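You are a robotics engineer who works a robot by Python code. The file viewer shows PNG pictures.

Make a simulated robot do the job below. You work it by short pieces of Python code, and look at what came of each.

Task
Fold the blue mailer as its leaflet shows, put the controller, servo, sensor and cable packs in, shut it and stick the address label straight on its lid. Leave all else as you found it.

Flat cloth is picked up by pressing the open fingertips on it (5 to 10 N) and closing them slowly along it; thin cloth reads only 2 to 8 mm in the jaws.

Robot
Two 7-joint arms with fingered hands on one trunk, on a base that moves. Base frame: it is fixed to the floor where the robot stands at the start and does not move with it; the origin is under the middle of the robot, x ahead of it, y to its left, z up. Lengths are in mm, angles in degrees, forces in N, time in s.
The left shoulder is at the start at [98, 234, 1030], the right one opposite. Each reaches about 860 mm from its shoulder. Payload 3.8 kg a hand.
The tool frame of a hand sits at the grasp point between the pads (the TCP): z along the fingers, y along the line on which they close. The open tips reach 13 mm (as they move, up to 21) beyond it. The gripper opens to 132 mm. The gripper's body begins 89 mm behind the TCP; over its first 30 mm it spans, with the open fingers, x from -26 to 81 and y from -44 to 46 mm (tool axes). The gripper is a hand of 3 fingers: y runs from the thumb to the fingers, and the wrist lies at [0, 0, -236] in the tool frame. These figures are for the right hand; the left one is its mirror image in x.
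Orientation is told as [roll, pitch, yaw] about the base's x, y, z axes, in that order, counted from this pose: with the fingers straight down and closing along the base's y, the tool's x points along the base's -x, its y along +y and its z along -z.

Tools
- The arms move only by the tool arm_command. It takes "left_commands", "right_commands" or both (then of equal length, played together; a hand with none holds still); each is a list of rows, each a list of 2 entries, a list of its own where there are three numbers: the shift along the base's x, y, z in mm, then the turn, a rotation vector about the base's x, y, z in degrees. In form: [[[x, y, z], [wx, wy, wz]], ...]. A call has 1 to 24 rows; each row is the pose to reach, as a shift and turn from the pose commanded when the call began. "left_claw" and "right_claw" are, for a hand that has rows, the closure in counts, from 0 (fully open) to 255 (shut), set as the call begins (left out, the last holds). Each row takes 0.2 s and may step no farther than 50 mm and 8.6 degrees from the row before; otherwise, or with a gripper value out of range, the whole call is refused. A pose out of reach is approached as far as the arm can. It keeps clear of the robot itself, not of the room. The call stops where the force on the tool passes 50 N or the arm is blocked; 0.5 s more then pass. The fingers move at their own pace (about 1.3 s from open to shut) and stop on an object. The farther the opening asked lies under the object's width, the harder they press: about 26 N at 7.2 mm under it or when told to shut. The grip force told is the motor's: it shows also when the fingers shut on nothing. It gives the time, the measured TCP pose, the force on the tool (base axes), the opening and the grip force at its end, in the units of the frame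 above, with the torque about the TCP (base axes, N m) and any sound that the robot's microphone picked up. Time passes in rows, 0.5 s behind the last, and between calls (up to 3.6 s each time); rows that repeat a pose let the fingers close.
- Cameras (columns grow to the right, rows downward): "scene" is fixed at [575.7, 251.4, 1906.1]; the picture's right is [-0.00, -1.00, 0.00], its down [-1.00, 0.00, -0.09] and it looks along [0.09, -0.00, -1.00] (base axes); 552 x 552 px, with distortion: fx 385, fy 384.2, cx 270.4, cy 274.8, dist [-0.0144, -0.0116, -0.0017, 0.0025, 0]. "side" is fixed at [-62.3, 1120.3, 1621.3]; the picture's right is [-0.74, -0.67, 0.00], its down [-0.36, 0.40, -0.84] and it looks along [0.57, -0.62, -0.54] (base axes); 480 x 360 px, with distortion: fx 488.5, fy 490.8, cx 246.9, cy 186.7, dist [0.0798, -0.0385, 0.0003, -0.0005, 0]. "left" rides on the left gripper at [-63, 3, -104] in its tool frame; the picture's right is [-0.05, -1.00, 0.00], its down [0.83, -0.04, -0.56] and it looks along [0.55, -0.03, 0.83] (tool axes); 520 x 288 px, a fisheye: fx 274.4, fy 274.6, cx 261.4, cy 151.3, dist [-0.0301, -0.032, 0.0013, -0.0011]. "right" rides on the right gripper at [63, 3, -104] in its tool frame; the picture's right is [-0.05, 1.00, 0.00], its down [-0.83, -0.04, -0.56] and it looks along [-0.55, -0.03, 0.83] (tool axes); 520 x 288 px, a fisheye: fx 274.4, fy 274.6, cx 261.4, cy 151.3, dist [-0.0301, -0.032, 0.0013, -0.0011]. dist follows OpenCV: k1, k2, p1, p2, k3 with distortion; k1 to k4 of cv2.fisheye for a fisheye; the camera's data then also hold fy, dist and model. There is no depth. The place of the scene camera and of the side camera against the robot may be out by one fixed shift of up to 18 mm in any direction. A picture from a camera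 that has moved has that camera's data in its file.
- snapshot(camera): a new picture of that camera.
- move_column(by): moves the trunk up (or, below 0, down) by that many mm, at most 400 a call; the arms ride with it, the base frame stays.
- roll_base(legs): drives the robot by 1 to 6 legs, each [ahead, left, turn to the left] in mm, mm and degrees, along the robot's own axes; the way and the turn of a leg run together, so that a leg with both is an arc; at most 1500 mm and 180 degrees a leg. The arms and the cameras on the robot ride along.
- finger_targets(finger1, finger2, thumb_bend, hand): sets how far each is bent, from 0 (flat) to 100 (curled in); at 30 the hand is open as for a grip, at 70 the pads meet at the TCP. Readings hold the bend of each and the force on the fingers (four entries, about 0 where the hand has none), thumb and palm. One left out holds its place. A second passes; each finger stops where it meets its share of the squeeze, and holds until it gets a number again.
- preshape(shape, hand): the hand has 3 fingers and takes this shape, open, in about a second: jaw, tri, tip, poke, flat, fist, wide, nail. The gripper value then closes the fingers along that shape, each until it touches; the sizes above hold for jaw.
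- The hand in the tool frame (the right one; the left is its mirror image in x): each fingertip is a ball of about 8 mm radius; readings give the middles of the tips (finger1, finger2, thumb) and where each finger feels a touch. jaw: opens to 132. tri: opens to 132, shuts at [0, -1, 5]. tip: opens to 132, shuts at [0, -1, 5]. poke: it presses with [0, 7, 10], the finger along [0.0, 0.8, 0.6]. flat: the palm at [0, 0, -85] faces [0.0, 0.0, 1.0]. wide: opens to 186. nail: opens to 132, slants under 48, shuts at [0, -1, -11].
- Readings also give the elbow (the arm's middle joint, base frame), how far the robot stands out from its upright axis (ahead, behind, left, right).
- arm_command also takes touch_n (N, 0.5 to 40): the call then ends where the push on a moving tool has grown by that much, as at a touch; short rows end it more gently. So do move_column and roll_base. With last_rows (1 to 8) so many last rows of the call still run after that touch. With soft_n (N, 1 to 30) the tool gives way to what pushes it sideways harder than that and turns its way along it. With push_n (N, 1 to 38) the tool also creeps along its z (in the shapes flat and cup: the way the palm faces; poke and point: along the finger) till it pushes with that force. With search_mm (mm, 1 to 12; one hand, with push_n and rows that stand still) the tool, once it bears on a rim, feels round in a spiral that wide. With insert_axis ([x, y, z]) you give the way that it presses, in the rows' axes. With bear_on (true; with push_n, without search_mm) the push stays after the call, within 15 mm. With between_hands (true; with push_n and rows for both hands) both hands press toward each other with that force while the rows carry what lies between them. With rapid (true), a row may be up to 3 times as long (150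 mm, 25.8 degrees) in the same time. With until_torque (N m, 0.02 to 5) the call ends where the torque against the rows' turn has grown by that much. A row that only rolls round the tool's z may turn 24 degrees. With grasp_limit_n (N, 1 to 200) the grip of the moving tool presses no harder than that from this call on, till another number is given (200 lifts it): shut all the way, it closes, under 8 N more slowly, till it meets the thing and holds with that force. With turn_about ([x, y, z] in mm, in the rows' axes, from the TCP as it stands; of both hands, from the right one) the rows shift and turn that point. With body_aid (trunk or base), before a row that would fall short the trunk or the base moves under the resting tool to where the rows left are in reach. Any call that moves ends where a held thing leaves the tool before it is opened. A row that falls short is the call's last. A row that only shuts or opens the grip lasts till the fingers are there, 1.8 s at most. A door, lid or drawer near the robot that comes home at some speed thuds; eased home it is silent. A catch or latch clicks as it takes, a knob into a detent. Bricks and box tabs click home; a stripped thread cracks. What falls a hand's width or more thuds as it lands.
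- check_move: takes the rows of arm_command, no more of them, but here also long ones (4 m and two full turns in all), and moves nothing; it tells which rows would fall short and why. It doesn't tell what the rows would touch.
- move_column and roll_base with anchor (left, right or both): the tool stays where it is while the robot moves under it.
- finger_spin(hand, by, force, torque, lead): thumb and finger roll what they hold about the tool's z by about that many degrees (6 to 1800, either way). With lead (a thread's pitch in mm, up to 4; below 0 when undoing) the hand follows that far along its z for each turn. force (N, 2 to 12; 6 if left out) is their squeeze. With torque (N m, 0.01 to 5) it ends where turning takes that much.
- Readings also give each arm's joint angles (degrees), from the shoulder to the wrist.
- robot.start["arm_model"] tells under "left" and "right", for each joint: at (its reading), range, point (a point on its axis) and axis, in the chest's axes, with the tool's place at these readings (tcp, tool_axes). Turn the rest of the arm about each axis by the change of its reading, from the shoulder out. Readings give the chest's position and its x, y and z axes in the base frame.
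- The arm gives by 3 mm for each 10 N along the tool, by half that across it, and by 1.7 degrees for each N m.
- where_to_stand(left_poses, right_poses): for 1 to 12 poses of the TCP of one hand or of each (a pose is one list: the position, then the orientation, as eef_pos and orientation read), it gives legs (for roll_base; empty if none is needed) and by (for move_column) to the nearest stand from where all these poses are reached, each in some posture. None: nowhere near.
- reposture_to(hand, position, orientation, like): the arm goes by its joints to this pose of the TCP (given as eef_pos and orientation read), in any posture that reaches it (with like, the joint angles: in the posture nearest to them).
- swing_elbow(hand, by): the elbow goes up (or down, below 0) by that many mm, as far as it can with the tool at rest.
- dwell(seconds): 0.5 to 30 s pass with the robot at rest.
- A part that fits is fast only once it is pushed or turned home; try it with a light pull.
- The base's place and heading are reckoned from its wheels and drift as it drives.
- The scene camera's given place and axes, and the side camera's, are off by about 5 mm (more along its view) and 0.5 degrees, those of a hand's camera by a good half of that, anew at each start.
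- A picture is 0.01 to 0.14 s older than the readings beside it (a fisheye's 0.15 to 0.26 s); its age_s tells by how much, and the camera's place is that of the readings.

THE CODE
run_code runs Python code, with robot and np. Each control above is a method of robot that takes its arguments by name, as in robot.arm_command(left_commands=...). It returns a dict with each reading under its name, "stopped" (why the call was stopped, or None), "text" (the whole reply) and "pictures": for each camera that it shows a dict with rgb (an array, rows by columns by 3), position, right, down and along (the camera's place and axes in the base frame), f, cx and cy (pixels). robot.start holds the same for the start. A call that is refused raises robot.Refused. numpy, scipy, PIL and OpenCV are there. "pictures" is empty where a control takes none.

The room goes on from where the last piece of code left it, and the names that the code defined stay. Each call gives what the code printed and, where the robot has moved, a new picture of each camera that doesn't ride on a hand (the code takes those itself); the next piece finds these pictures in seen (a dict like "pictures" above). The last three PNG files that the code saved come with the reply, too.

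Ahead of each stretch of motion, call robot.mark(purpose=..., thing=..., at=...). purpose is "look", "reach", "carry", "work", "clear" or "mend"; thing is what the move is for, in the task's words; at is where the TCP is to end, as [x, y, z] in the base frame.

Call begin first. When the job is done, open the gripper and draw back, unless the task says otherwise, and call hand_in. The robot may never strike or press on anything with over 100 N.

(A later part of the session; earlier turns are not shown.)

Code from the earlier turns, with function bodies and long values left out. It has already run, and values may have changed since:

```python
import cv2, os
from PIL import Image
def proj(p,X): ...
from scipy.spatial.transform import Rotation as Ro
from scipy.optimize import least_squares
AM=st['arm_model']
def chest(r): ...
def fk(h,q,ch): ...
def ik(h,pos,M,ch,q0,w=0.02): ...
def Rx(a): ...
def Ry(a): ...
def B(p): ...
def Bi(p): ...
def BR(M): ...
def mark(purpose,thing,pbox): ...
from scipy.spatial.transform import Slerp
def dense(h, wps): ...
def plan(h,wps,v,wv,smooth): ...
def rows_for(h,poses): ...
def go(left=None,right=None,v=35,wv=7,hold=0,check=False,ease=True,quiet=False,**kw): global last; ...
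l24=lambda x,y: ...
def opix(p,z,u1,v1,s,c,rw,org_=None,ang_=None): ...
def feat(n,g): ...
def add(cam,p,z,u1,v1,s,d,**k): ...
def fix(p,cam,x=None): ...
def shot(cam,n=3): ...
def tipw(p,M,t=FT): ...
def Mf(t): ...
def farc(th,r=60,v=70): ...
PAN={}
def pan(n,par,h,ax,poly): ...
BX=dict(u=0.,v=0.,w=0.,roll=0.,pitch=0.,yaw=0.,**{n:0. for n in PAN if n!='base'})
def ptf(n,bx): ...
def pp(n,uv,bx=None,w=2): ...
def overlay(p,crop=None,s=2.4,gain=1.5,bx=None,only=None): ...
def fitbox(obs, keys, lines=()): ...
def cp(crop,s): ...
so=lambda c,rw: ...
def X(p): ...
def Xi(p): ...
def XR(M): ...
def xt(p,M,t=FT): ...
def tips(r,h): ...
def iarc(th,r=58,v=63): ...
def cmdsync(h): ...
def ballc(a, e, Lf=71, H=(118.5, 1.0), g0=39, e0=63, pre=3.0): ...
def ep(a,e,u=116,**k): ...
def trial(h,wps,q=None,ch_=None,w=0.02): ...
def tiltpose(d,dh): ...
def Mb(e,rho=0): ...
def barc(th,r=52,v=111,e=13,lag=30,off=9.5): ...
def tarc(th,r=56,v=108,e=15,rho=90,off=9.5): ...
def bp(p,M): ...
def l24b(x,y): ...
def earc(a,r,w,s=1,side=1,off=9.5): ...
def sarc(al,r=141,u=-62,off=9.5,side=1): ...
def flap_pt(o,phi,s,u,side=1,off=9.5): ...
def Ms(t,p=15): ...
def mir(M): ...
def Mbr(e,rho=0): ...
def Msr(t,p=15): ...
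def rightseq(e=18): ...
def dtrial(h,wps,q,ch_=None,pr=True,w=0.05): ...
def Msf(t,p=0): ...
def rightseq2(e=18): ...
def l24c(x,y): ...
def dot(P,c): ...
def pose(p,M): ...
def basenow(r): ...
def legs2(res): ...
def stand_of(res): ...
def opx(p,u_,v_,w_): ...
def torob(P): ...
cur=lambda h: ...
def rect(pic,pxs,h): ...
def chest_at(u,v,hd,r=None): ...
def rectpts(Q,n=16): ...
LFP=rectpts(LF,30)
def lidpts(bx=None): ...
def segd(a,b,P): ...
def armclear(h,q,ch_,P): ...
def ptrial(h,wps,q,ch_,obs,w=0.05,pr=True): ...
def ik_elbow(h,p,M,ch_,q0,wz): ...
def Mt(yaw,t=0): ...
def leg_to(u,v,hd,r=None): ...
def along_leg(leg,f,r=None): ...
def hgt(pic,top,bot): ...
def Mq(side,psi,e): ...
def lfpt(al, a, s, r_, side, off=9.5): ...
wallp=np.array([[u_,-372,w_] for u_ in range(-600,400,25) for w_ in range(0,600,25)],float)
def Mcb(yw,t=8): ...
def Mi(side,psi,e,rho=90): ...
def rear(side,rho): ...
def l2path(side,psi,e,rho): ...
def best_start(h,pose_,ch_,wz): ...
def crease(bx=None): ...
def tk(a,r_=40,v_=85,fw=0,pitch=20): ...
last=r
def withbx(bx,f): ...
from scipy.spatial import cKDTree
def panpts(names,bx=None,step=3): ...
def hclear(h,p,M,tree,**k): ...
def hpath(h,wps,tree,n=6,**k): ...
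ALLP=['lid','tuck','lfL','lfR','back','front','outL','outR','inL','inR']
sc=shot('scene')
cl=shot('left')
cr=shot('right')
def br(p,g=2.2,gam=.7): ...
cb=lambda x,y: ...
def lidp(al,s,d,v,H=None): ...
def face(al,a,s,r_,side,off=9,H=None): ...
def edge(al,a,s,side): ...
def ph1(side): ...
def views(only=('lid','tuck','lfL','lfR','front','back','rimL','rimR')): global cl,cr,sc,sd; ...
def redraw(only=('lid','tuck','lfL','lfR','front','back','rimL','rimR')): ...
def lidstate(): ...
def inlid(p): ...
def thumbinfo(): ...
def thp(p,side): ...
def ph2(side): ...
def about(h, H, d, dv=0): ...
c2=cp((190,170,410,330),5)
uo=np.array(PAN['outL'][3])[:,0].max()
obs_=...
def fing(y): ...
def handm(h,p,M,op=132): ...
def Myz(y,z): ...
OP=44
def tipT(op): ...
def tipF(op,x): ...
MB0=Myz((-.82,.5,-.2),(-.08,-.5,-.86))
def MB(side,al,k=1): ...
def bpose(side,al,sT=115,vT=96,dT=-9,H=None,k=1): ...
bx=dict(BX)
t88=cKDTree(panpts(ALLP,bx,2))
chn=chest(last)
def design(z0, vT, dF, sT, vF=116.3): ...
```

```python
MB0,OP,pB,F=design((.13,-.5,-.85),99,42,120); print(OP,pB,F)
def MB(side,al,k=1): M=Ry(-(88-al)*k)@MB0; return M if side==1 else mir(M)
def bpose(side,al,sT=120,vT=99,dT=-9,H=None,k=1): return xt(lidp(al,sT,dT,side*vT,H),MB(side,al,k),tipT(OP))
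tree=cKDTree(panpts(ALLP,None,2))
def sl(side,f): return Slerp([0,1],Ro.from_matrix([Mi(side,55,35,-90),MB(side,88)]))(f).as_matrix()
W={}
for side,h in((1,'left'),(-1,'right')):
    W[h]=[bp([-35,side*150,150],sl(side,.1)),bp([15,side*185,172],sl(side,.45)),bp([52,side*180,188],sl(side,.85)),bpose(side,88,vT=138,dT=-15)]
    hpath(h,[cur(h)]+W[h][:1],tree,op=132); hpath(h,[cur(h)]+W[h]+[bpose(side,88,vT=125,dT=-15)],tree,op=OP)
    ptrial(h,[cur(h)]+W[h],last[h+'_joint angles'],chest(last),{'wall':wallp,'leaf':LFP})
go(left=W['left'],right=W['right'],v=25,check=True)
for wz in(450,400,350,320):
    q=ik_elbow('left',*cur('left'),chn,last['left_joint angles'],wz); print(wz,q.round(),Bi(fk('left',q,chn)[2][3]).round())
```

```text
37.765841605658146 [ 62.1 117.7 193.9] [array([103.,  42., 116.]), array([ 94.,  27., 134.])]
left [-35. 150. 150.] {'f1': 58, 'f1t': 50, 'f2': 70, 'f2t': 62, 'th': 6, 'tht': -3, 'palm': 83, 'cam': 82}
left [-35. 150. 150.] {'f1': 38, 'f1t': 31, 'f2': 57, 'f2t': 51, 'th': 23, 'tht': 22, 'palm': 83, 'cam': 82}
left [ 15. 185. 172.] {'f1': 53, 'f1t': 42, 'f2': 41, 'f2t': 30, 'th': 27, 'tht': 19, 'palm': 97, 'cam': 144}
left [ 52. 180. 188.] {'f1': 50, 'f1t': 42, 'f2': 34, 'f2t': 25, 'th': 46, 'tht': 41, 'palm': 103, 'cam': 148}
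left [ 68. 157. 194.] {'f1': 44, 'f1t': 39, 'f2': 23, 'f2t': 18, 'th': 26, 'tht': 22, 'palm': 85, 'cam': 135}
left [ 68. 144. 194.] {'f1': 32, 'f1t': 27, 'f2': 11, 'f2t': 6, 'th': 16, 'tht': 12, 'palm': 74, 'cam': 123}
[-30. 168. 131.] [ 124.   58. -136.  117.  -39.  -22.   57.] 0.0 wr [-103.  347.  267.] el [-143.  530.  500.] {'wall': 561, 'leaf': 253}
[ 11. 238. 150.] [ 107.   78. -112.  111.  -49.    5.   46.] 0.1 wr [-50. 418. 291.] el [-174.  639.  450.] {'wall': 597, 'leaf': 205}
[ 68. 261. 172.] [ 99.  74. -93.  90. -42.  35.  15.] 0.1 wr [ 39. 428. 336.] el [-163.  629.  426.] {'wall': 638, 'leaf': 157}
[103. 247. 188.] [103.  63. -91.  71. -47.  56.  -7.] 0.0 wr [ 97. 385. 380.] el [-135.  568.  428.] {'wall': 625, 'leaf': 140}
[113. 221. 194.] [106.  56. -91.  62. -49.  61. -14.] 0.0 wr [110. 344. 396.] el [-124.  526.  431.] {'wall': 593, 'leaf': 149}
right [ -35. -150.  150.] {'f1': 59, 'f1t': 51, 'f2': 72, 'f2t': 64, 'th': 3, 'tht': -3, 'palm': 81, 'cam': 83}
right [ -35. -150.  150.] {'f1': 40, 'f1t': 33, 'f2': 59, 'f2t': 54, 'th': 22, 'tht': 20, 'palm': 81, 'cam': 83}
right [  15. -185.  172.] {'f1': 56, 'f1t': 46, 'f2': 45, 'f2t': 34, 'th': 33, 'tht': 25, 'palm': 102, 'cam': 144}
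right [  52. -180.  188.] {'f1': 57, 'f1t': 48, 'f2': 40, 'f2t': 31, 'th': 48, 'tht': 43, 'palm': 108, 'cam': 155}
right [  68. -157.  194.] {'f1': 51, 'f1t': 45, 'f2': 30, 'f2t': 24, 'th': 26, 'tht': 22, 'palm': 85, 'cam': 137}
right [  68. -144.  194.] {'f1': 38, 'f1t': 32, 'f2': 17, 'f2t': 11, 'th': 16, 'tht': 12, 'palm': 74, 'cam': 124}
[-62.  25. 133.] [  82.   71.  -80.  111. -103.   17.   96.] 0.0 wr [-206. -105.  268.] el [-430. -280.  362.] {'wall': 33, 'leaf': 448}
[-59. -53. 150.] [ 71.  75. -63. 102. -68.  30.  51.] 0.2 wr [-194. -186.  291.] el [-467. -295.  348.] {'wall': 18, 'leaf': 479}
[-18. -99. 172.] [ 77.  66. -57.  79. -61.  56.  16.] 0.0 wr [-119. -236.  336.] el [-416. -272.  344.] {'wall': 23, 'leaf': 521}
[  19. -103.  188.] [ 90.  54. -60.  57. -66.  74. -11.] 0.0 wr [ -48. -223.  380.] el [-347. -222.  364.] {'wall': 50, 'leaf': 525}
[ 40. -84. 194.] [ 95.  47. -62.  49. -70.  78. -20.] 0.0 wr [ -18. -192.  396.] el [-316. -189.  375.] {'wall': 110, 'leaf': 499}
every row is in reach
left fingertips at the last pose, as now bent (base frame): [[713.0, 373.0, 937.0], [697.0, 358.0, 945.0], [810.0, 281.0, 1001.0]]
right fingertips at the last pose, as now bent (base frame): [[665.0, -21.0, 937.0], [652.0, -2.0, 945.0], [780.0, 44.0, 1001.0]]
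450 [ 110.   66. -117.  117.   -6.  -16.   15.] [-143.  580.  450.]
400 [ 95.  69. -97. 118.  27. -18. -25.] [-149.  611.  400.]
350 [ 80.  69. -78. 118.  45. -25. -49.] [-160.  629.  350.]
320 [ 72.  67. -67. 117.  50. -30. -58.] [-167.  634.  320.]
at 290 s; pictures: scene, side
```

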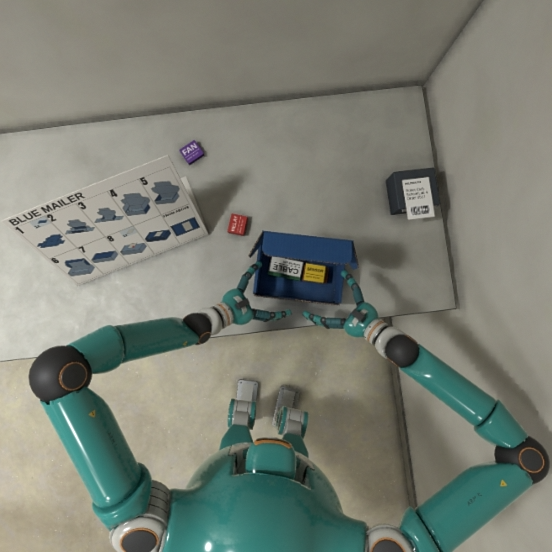

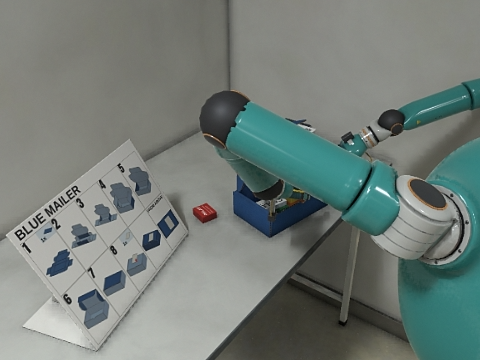

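```python
for side,h in((1,'left'),(-1,'right')):
    W[h]=[bp([-48,side*112,145],sl(side,.17)),bp([-12,side*160,168],sl(side,.5)),bp([42,side*172,187],sl(side,.87)),bpose(side,88,vT=134,dT=-16)]
    hpath(h,[cur(h)]+W[h][:1],tree,op=110); hpath(h,W[h][:2],tree,op=85); hpath(h,W[h],tree,op=OP)
ptrial('right',[cur('right')]+W['right'],last['right_joint angles'],chest(last),{'wall':wallp})
ok=min(min(hclear(h,*W[h][1],tree,op=85).values()) for h in W)>5
if ok:
    mark('mend','lid corners (new grip: thumb behind the lid, finger on the side flap)',W['left'][-1][0])
    r=go(left=W['left'],right=W['right'],v=20,wv=6,left_claw=204,right_claw=182)
    print(tips(r,'left').round(1),tips(r,'right').round(1)); views()
```

```text
left [-48. 112. 145.] {'f1': 51, 'f1t': 42, 'f2': 64, 'f2t': 56, 'th': 2, 'tht': -1, 'palm': 80, 'cam': 82}
left [-12. 160. 168.] {'f1': 49, 'f1t': 40, 'f2': 66, 'f2t': 58, 'th': 1, 'tht': -7, 'palm': 78, 'cam': 117}
left [-12. 160. 168.] {'f1': 48, 'f1t': 43, 'f2': 56, 'f2t': 47, 'th': 7, 'tht': 4, 'palm': 78, 'cam': 117}
left [ 42. 172. 187.] {'f1': 42, 'f1t': 32, 'f2': 30, 'f2t': 19, 'th': 16, 'tht': 9, 'palm': 88, 'cam': 130}
left [ 69. 153. 194.] {'f1': 41, 'f1t': 36, 'f2': 19, 'f2t': 15, 'th': 23, 'tht': 19, 'palm': 82, 'cam': 132}
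right [ -48. -112.  145.] {'f1': 52, 'f1t': 43, 'f2': 66, 'f2t': 57, 'th': 3, 'tht': -5, 'palm': 80, 'cam': 83}
right [ -12. -160.  168.] {'f1': 49, 'f1t': 40, 'f2': 66, 'f2t': 58, 'th': 4, 'tht': -3, 'palm': 81, 'cam': 117}
right [ -12. -160.  168.] {'f1': 48, 'f1t': 43, 'f2': 55, 'f2t': 45, 'th': 11, 'tht': 7, 'palm': 81, 'cam': 117}
right [  42. -172.  187.] {'f1': 48, 'f1t': 38, 'f2': 35, 'f2t': 24, 'th': 24, 'tht': 16, 'palm': 93, 'cam': 137}
right [  69. -153.  194.] {'f1': 47, 'f1t': 41, 'f2': 26, 'f2t': 20, 'th': 23, 'tht': 19, 'palm': 82, 'cam': 133}
[-62.  25. 133.] [  82.   71.  -80.  111. -103.   17.   96.] 0.0 wr [-206. -105.  268.] el [-430. -280.  362.] {'wall': 33}
[-62. -13. 145.] [ 75.  72. -67. 106. -77.  29.  57.] 0.2 wr [-191. -148.  291.] el [-449. -288.  350.] {'wall': 24}
[-39. -69. 168.] [ 77.  68. -59.  88. -64.  53.  20.] 0.1 wr [-135. -204.  336.] el [-425. -277.  349.] {'wall': 29}
[ 11. -93. 187.] [ 89.  55. -61.  62. -67.  72.  -9.] 0.0 wr [ -55. -211.  381.] el [-353. -228.  365.] {'wall': 48}
[ 42. -80. 194.] [ 95.  47. -63.  48. -69.  77. -20.] 0.1 wr [ -16. -189.  396.] el [-314. -186.  376.] {'wall': 113}
t 293.2 stopped: None
left box [110.7 216.9 195.6] ori [-25.5, 19.2, 42.2] F [ 0.1 -1.3  0. ] open 37.7 ff [0.1, 0.0, 0.0, 0.0, 0.0, 0.0]
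   q [102.7, 54.8, -86.2, 61.8, -53.5, 62.2, -12.8] elbow [-122.4  526.5  423.5] bend [59.0, 59.0, 58.0] tips [[-12.3, 27.2, 5.7], [11.5, 26.0, 4.8], [-0.2, -28.3, 4.3]]
right box [ 40.6 -81.7 194.2] ori [-25.4, -19.2, 123.4] F [0.1 0.5 0.2] open 36.8 ff [0.1, 0.0, 0.1, 0.1, 0.0, 0.1]
   q [95.9, 47.0, -67.1, 47.8, -65.7, 75.7, -20.7] elbow [-314.7 -184.9  382.7] bend [59.0, 59.0, 59.0] tips [[11.8, 26.1, 5.0], [-12.5, 26.0, 4.8], [0.3, -28.3, 3.6]]
[[ 54.1 171.3 175.6]
 [ 40.3 154.2 184.7]
 [ 89.6 136.6 203.4]] [[  55.7 -172.8  175.5]
 [  40.9 -155.4  183.7]
 [  90.8 -139.2  202.5]]
at 293 s; pictures: scene, side, a.png, b.png
```

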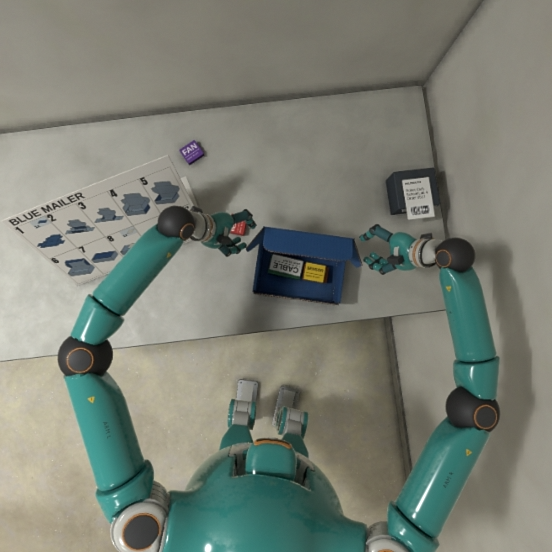

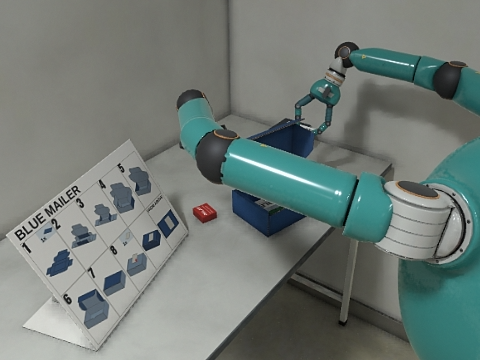

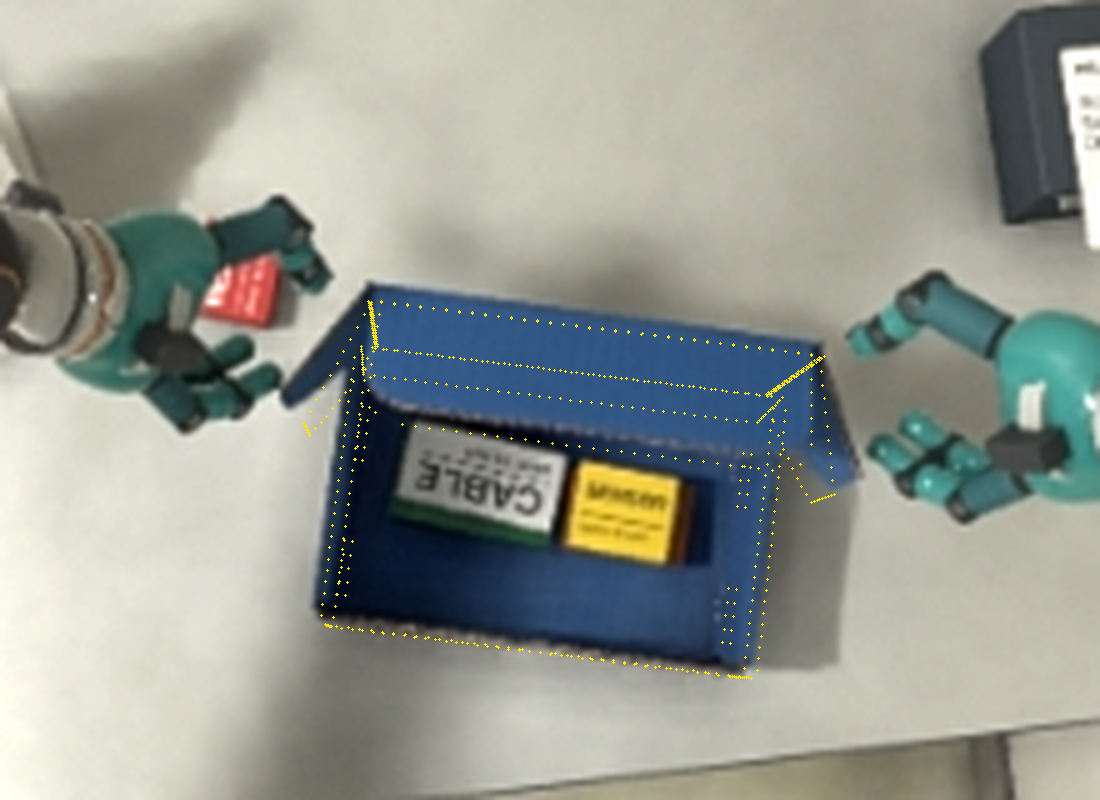

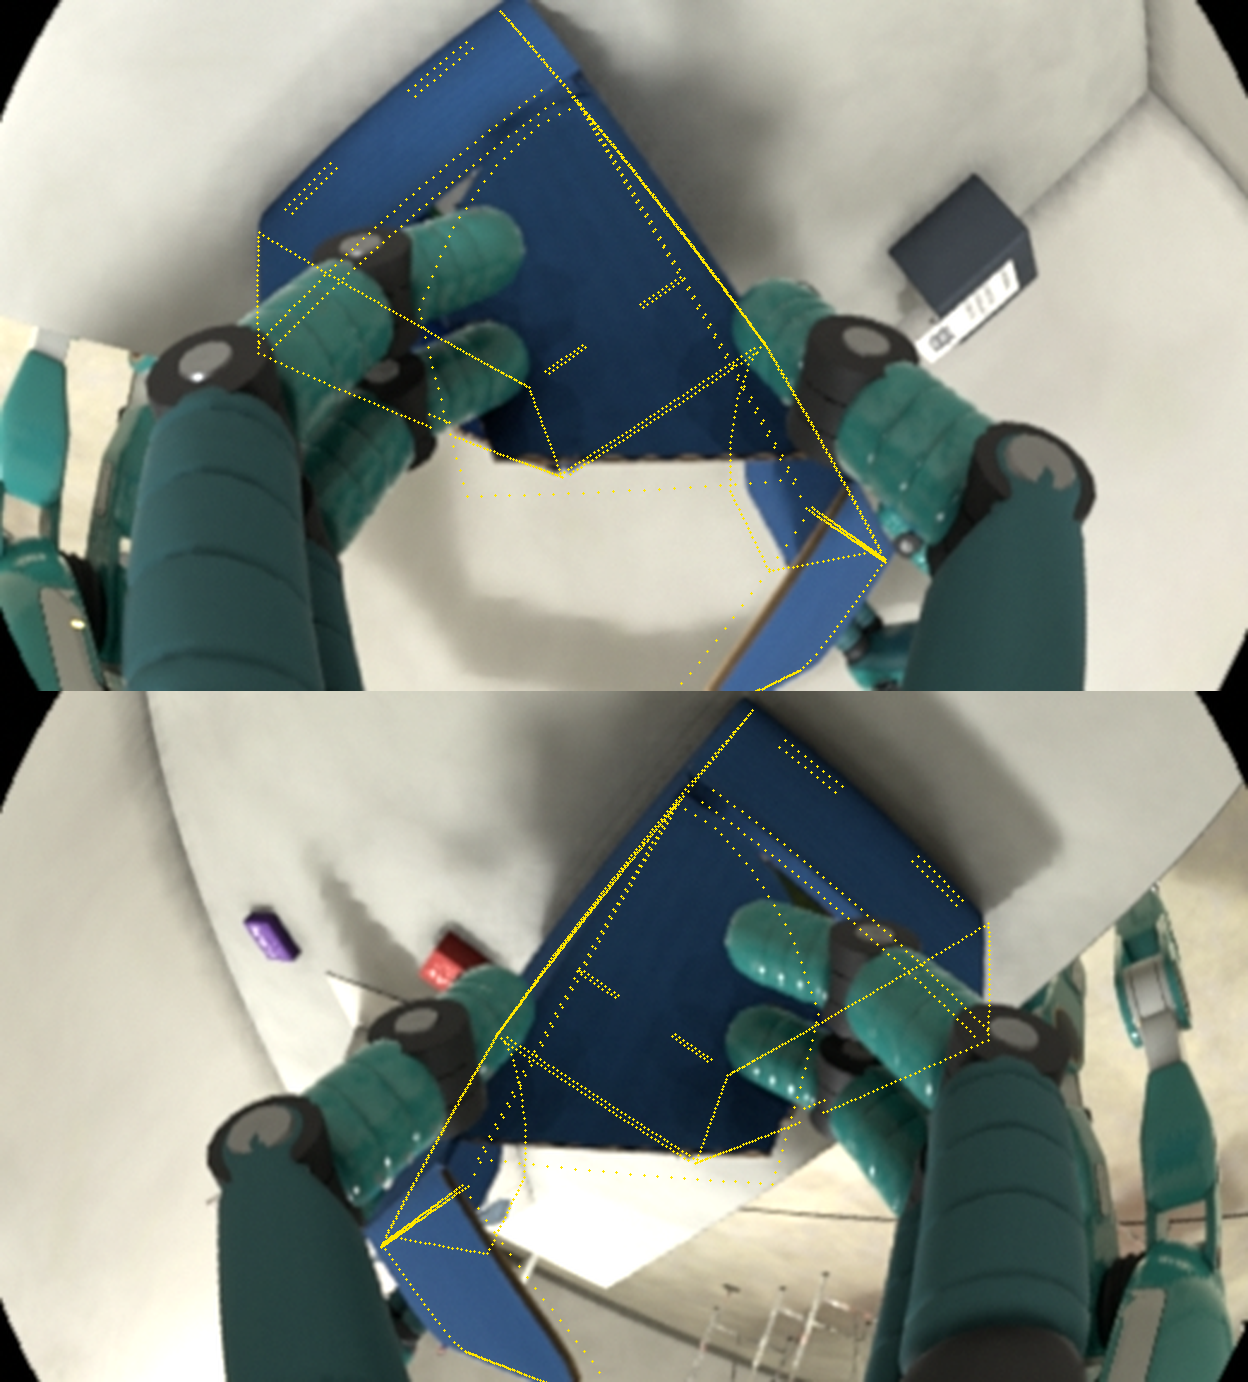

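```python
obs_=[(cl,'lfL',(272,176),l24(494,461)),(cl,'base',(-77,121),l24(263,215)),(cl,'back',(152,120),l24(585,68)),(cl,'lfR',(272,-176),l24(745,487)),
(cr,'lfR',(272,-176),l24b(771,1156)),(cr,'back',(152,-120),l24b(688,768)),(cr,'base',(78,-121),l24b(752,697)),(cr,'base',(-77,-121),l24b(983,915)),(cr,'lid',(302,110),l24b(365,1228)),
(sc,'lfL',(272,176),c2(281,400)),(sc,'lid',(302,110),c2(369,283)),(sc,'lid',(302,-110),c2(821,341)),(sc,'lfR',(272,-176),c2(861,477)),(sc,'front',(-152,118),c2(314,608)),(sc,'front',(-152,-118),c2(743,668))]
fitbox(obs_,['u','v','yaw','lid','front','back','lfL','lfR'])
def fing(y):
    f=(74-y)/66
    return np.array([(33,-85),(61,-40),(71,-12),(74,5)])*(1-f)+np.array([(33,-85),(48,-30),(26,-5),(8,5)])*f
print(lidstate()); 
for h in W: print(h,[inlid(t).round(1) for t in tips(last,h)])
redraw()
im=np.array(Image.fromarray(sc['rgb']).crop((190,170,410,330)).resize((1100,800),Image.LANCZOS))
for h in W:
  for k,(P,R) in handm(h,*cur(h),op=38).items():
    for q_,rr in zip(proj(sc,B(P)),R):
        if k not in('palm','cam'): cv2.circle(im,tuple(((q_-[190,170]+.5)*5).astype(int)),2,(255,0,0),-1)
Image.fromarray(im).save('c.png')
```

```text
{'u': 17.9, 'v': 83.1, 'yaw': -14.5, 'lid': 3.7, 'front': 87.9, 'back': 87.8, 'lfL': 59.4, 'lfR': 61.9} res [ 0.1 -0.1 -0.5  0.6  0.  -0.8 17.9 32.4  0.5  0.6 -1.4  1.5 -3.8 -0.8  0.5  1.2  0.   3.7  2.2 -1.2  0.7 -0.5  1.2  0.7 -0.2  0.1  1.8 -0.   0.9  0.2]
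(array([79.9,  0. , 75.9]), np.float64(88.52519744792825))
left [array([100.6,  34.3, 171.5]), array([110. ,  47.6, 154.1]), array([127.4,  -2.5, 137.5])]
right [array([ 100.2,   26.1, -172.5]), array([ 108.8,   41. , -155.4]), array([ 126.4,   -9.1, -138.2])]
at 293 s; pictures: a.png, b.png, c.png
```

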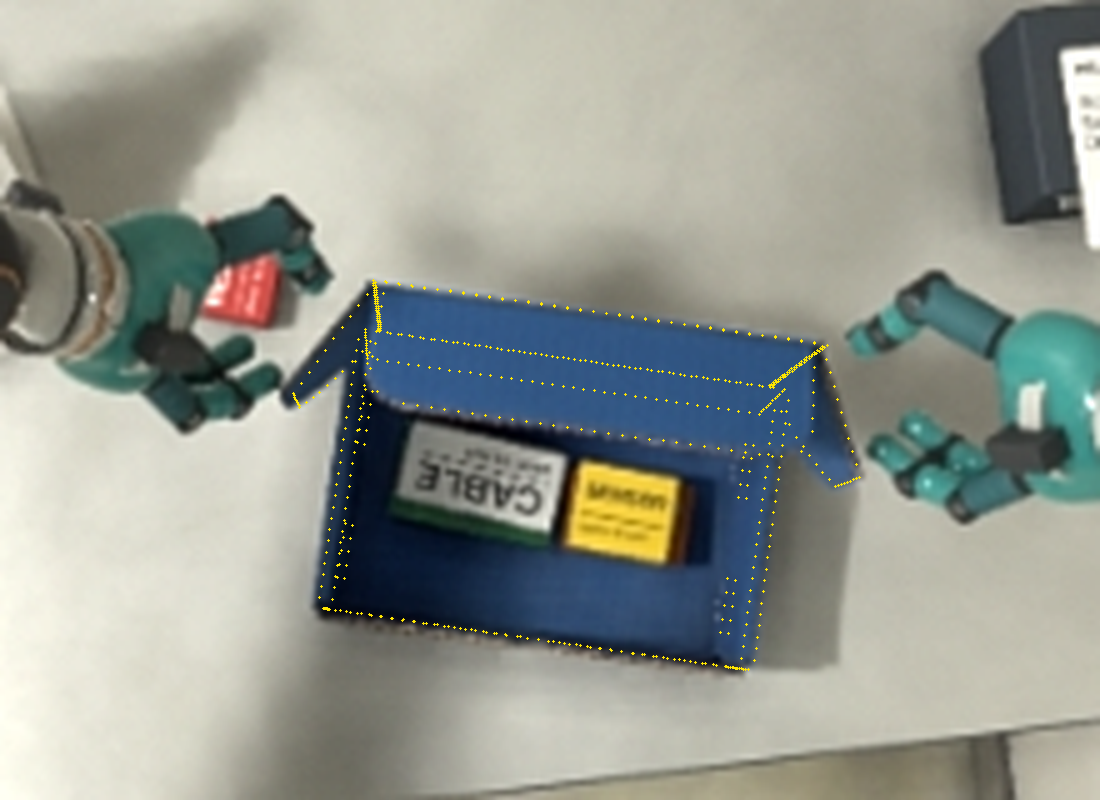

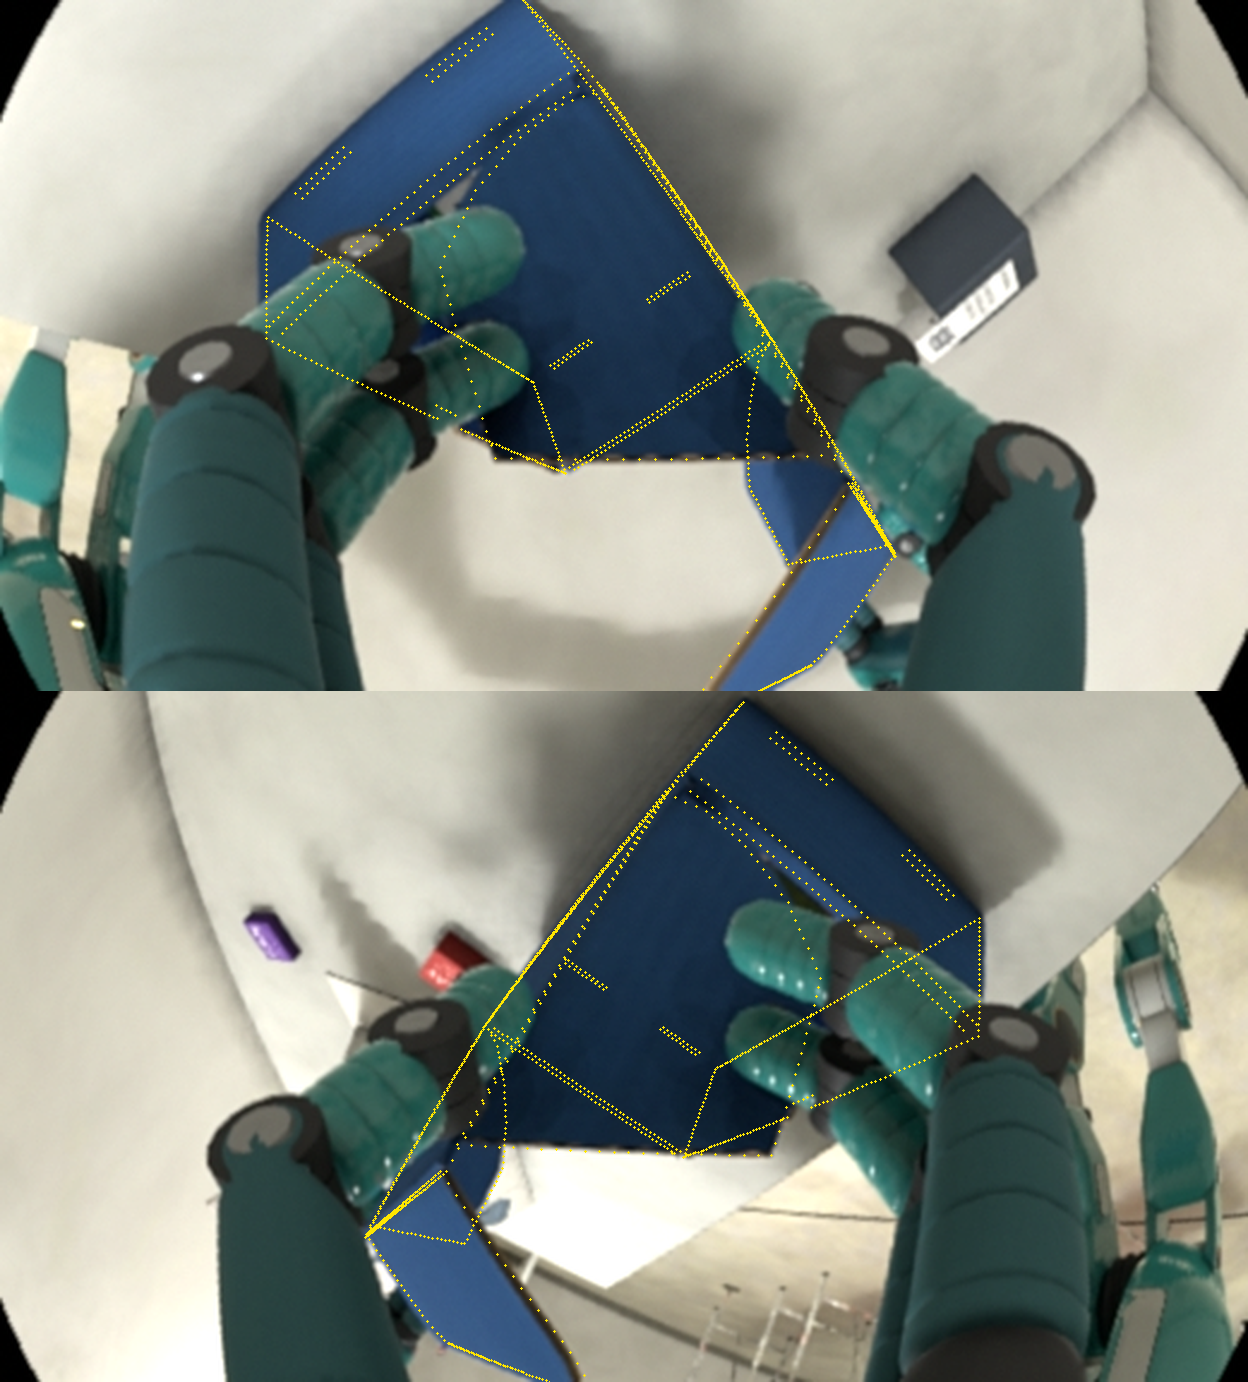

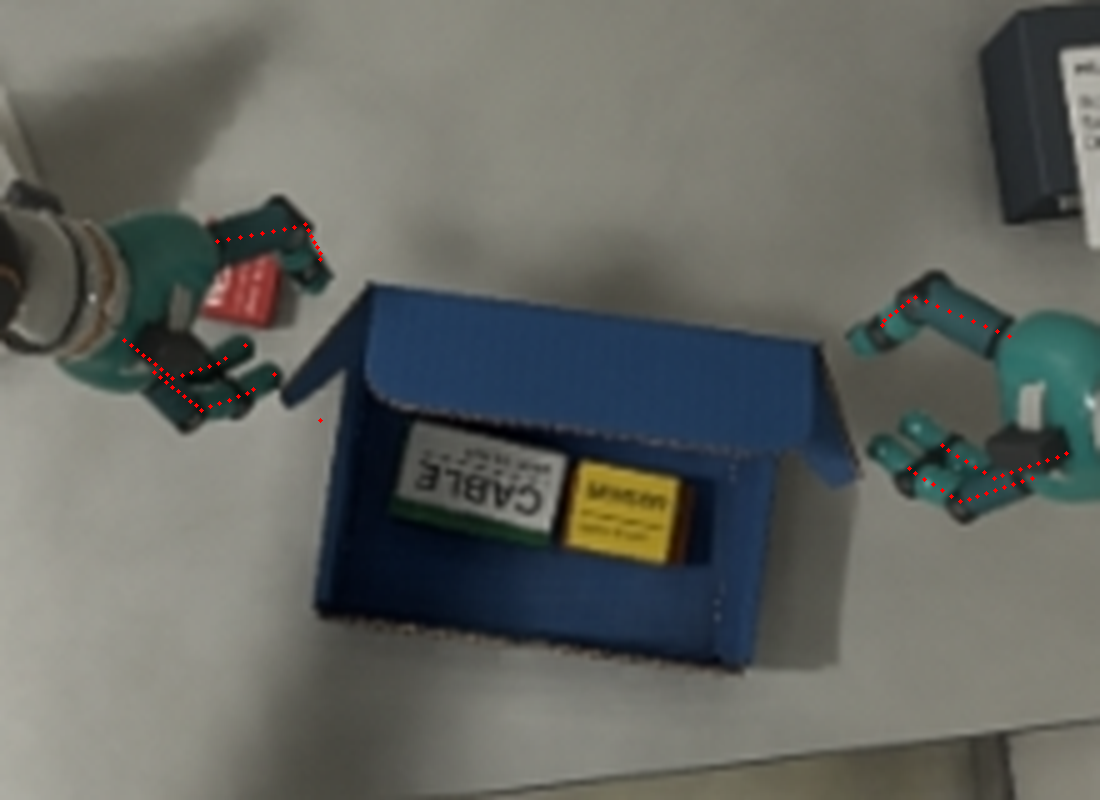

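```python
HG=lidstate()[0]
def bpose(side,al,sT=120,vT=99,dT=-9,H=None,k=1): return xt(lidp(al,sT,dT,side*vT,H),MB(side,al,k),np.array([0,-28.3,4]))
tree=cKDTree(panpts(ALLP,None,2))
for side,h in((1,'left'),(-1,'right')):
    W[h]=[bpose(side,88.5,126,128,-14),bpose(side,88.5,126,112,-13),bpose(side,88.5,125,98,-11),bpose(side,84,121,97.5),bpose(side,77,117,97.5),bpose(side,70,115,97.5)]
    hpath(h,[cur(h)]+W[h][:3],tree,op=38)
mark('work','lid side flaps (hold them square) and lid (tip it)',W['left'][-1][0])
r=go(left=W['left'],right=W['right'],v=7,wv=3,touch_n=9)
BX.update(lid=180-70-BX['back'],lfL=96,lfR=96); views()
for h in W: print(h,[inlid(t).round(1) for t in tips(last,h)])
```

```text
left [ 68. 144. 194.] {'f1': 28, 'f1t': 25, 'f2': 6, 'f2t': 3, 'th': 17, 'tht': 13, 'palm': 74, 'cam': 120}
left [ 67. 128. 194.] {'f1': 14, 'f1t': 11, 'f2': -8, 'f2t': -7, 'th': 9, 'tht': 4, 'palm': 61, 'cam': 106}
left [ 65. 114. 193.] {'f1': 1, 'f1t': -2, 'f2': -9, 'f2t': -4, 'th': 7, 'tht': 2, 'palm': 48, 'cam': 94}
right [  68. -144.  194.] {'f1': 30, 'f1t': 27, 'f2': 8, 'f2t': 5, 'th': 17, 'tht': 13, 'palm': 74, 'cam': 122}
right [  67. -128.  194.] {'f1': 16, 'f1t': 12, 'f2': -6, 'f2t': -7, 'th': 9, 'tht': 4, 'palm': 61, 'cam': 107}
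right [  65. -114.  193.] {'f1': 2, 'f1t': -1, 'f2': -9, 'f2t': -6, 'th': 7, 'tht': 2, 'palm': 48, 'cam': 94}
t 297.2 stopped: None
left box [ 75.  185.2 175. ] ori [-39.0, 7.1, 38.2] F [0.8 1.4 1.7] open 34.8 ff [0.0, 1.3, 0.0, 0.0, 0.9, 0.1]
   q [106.9, 63.0, -97.3, 91.1, -73.9, 32.2, 5.5] elbow [-135.6  564.5  445.3] bend [59.0, 59.0, 59.0] tips [[-12.3, 27.2, 5.7], [11.7, 27.3, 5.8], [-0.2, -27.5, 5.1]]
right box [ 18.1 -35.1 174.2] ori [-38.8, -7.1, 125.6] F [-0.4 -2.2  1.8] open 37.8 ff [0.1, 1.9, 0.0, 0.0, 0.7, 0.1]
   q [90.3, 61.1, -71.9, 86.7, -81.4, 46.4, -1.1] elbow [-375.6 -249.1  380.7] bend [59.0, 58.0, 58.0] tips [[11.8, 26.1, 5.0], [-12.0, 27.0, 6.7], [0.3, -28.3, 3.6]]
left_touch [None, [16.2, 25.6, 14.9], [5.4, -21.7, 2.8]]
right_touch [None, [-15.7, 27.9, 14.3], [-5.5, -21.7, 2.1]]
left [array([ 90.9,  27.1, 132.2]), array([ 99.2,  41.6, 114.9]), array([116.2,  -9. ,  97.5])]
right [array([  91.3,   26.6, -133. ]), array([  97.8,   41.5, -115.5]), array([116.8,  -9.4, -99.1])]
at 297 s; pictures: scene, side, a.png, b.png
```

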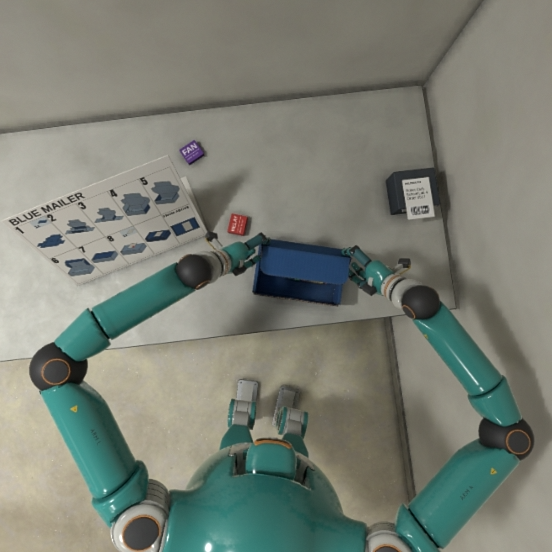

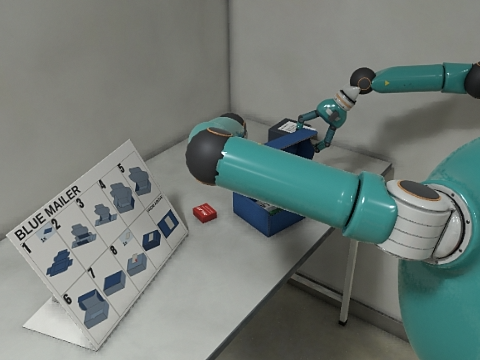

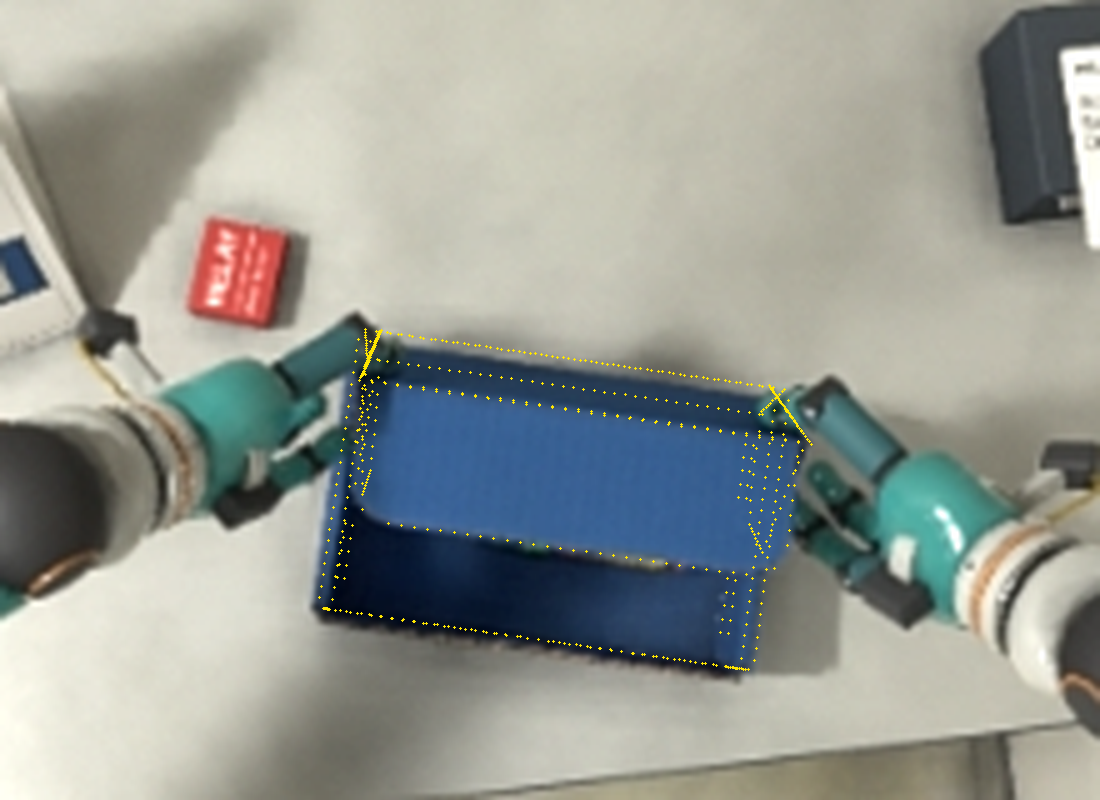

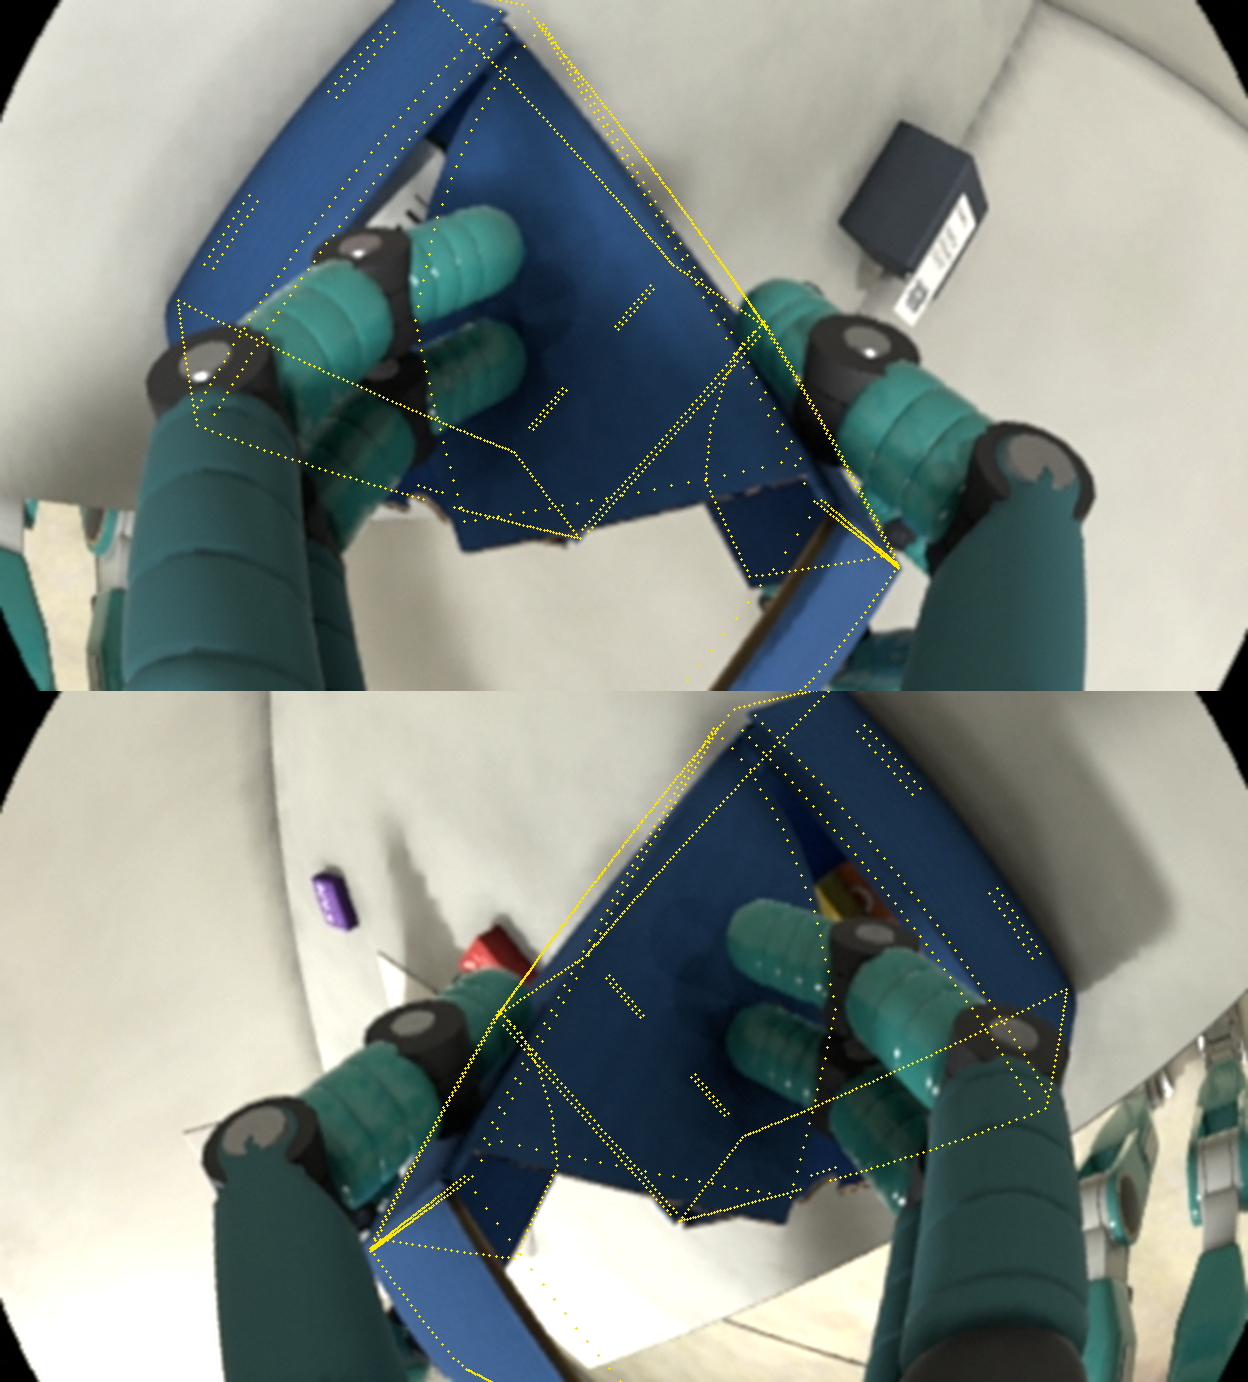

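```python
obs_=[(cl,'lfL',(272,176),l24(462,551)),(cl,'lfL',(295,110),l24(808,478)),(cl,'lid',(153,110),l24(512,42)),(cl,'base',(-77,121),l24(167,310)),(cl,'lfR',(272,-176),l24(707,503)),(cl,'front',(-152,-118),l24(568,546)),(cl,'lid',(302,-110),l24(899,570)),
(cr,'lfR',(272,-176),l24b(786,1224)),(cr,'lfR',(295,-110),l24b(475,1152)),(cr,'lid',(153,-110),l24b(738,738)),(cr,'base',(-77,-121),l24b(1072,1000)),(cr,'lfL',(272,176),l24b(557,1172)),(cr,'front',(-152,118),l24b(682,1226)),(cr,'lid',(302,110),l24b(370,1252)),
(sc,'front',(-152,118),c2(315,612)),(sc,'front',(-152,-118),c2(742,679))]
fitbox(obs_,['u','v','yaw','lid','front','back','lfL','lfR'])
print(lidstate()); 
for h in W: print(h,[inlid(t).round(1) for t in tips(last,h)])
redraw(('lid','tuck','lfL','lfR','rimL','rimR'))
```

```text
{'u': 13.6, 'v': 84.5, 'yaw': -14.5, 'lid': 17.3, 'front': 87.4, 'back': 90.0, 'lfL': 95.3, 'lfR': 96.5} res [  0.2   0.   -1.4  -2.    2.9  -0.7  -0.5  -0.1  18.4  35.7   2.5  -0.5   0.6   1.   -0.1   0.4   1.6  -0.1  -1.1   2.6   2.2  -0.9 -18.6  41.2   0.7   0.6
  -1.    1.7   1.3   1.    0.8  -0.1]
(array([77., -0., 76.]), np.float64(72.66353748909589))
left [array([ 87.2,  24. , 131.9]), array([ 94.8,  38.9, 114.7]), array([114.2, -10.8,  97.3])]
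right [array([  87.7,   23.6, -133.2]), array([  93.5,   38.8, -115.7]), array([114.9, -11.2, -99.4])]
at 297 s; pictures: a.png, b.png
```

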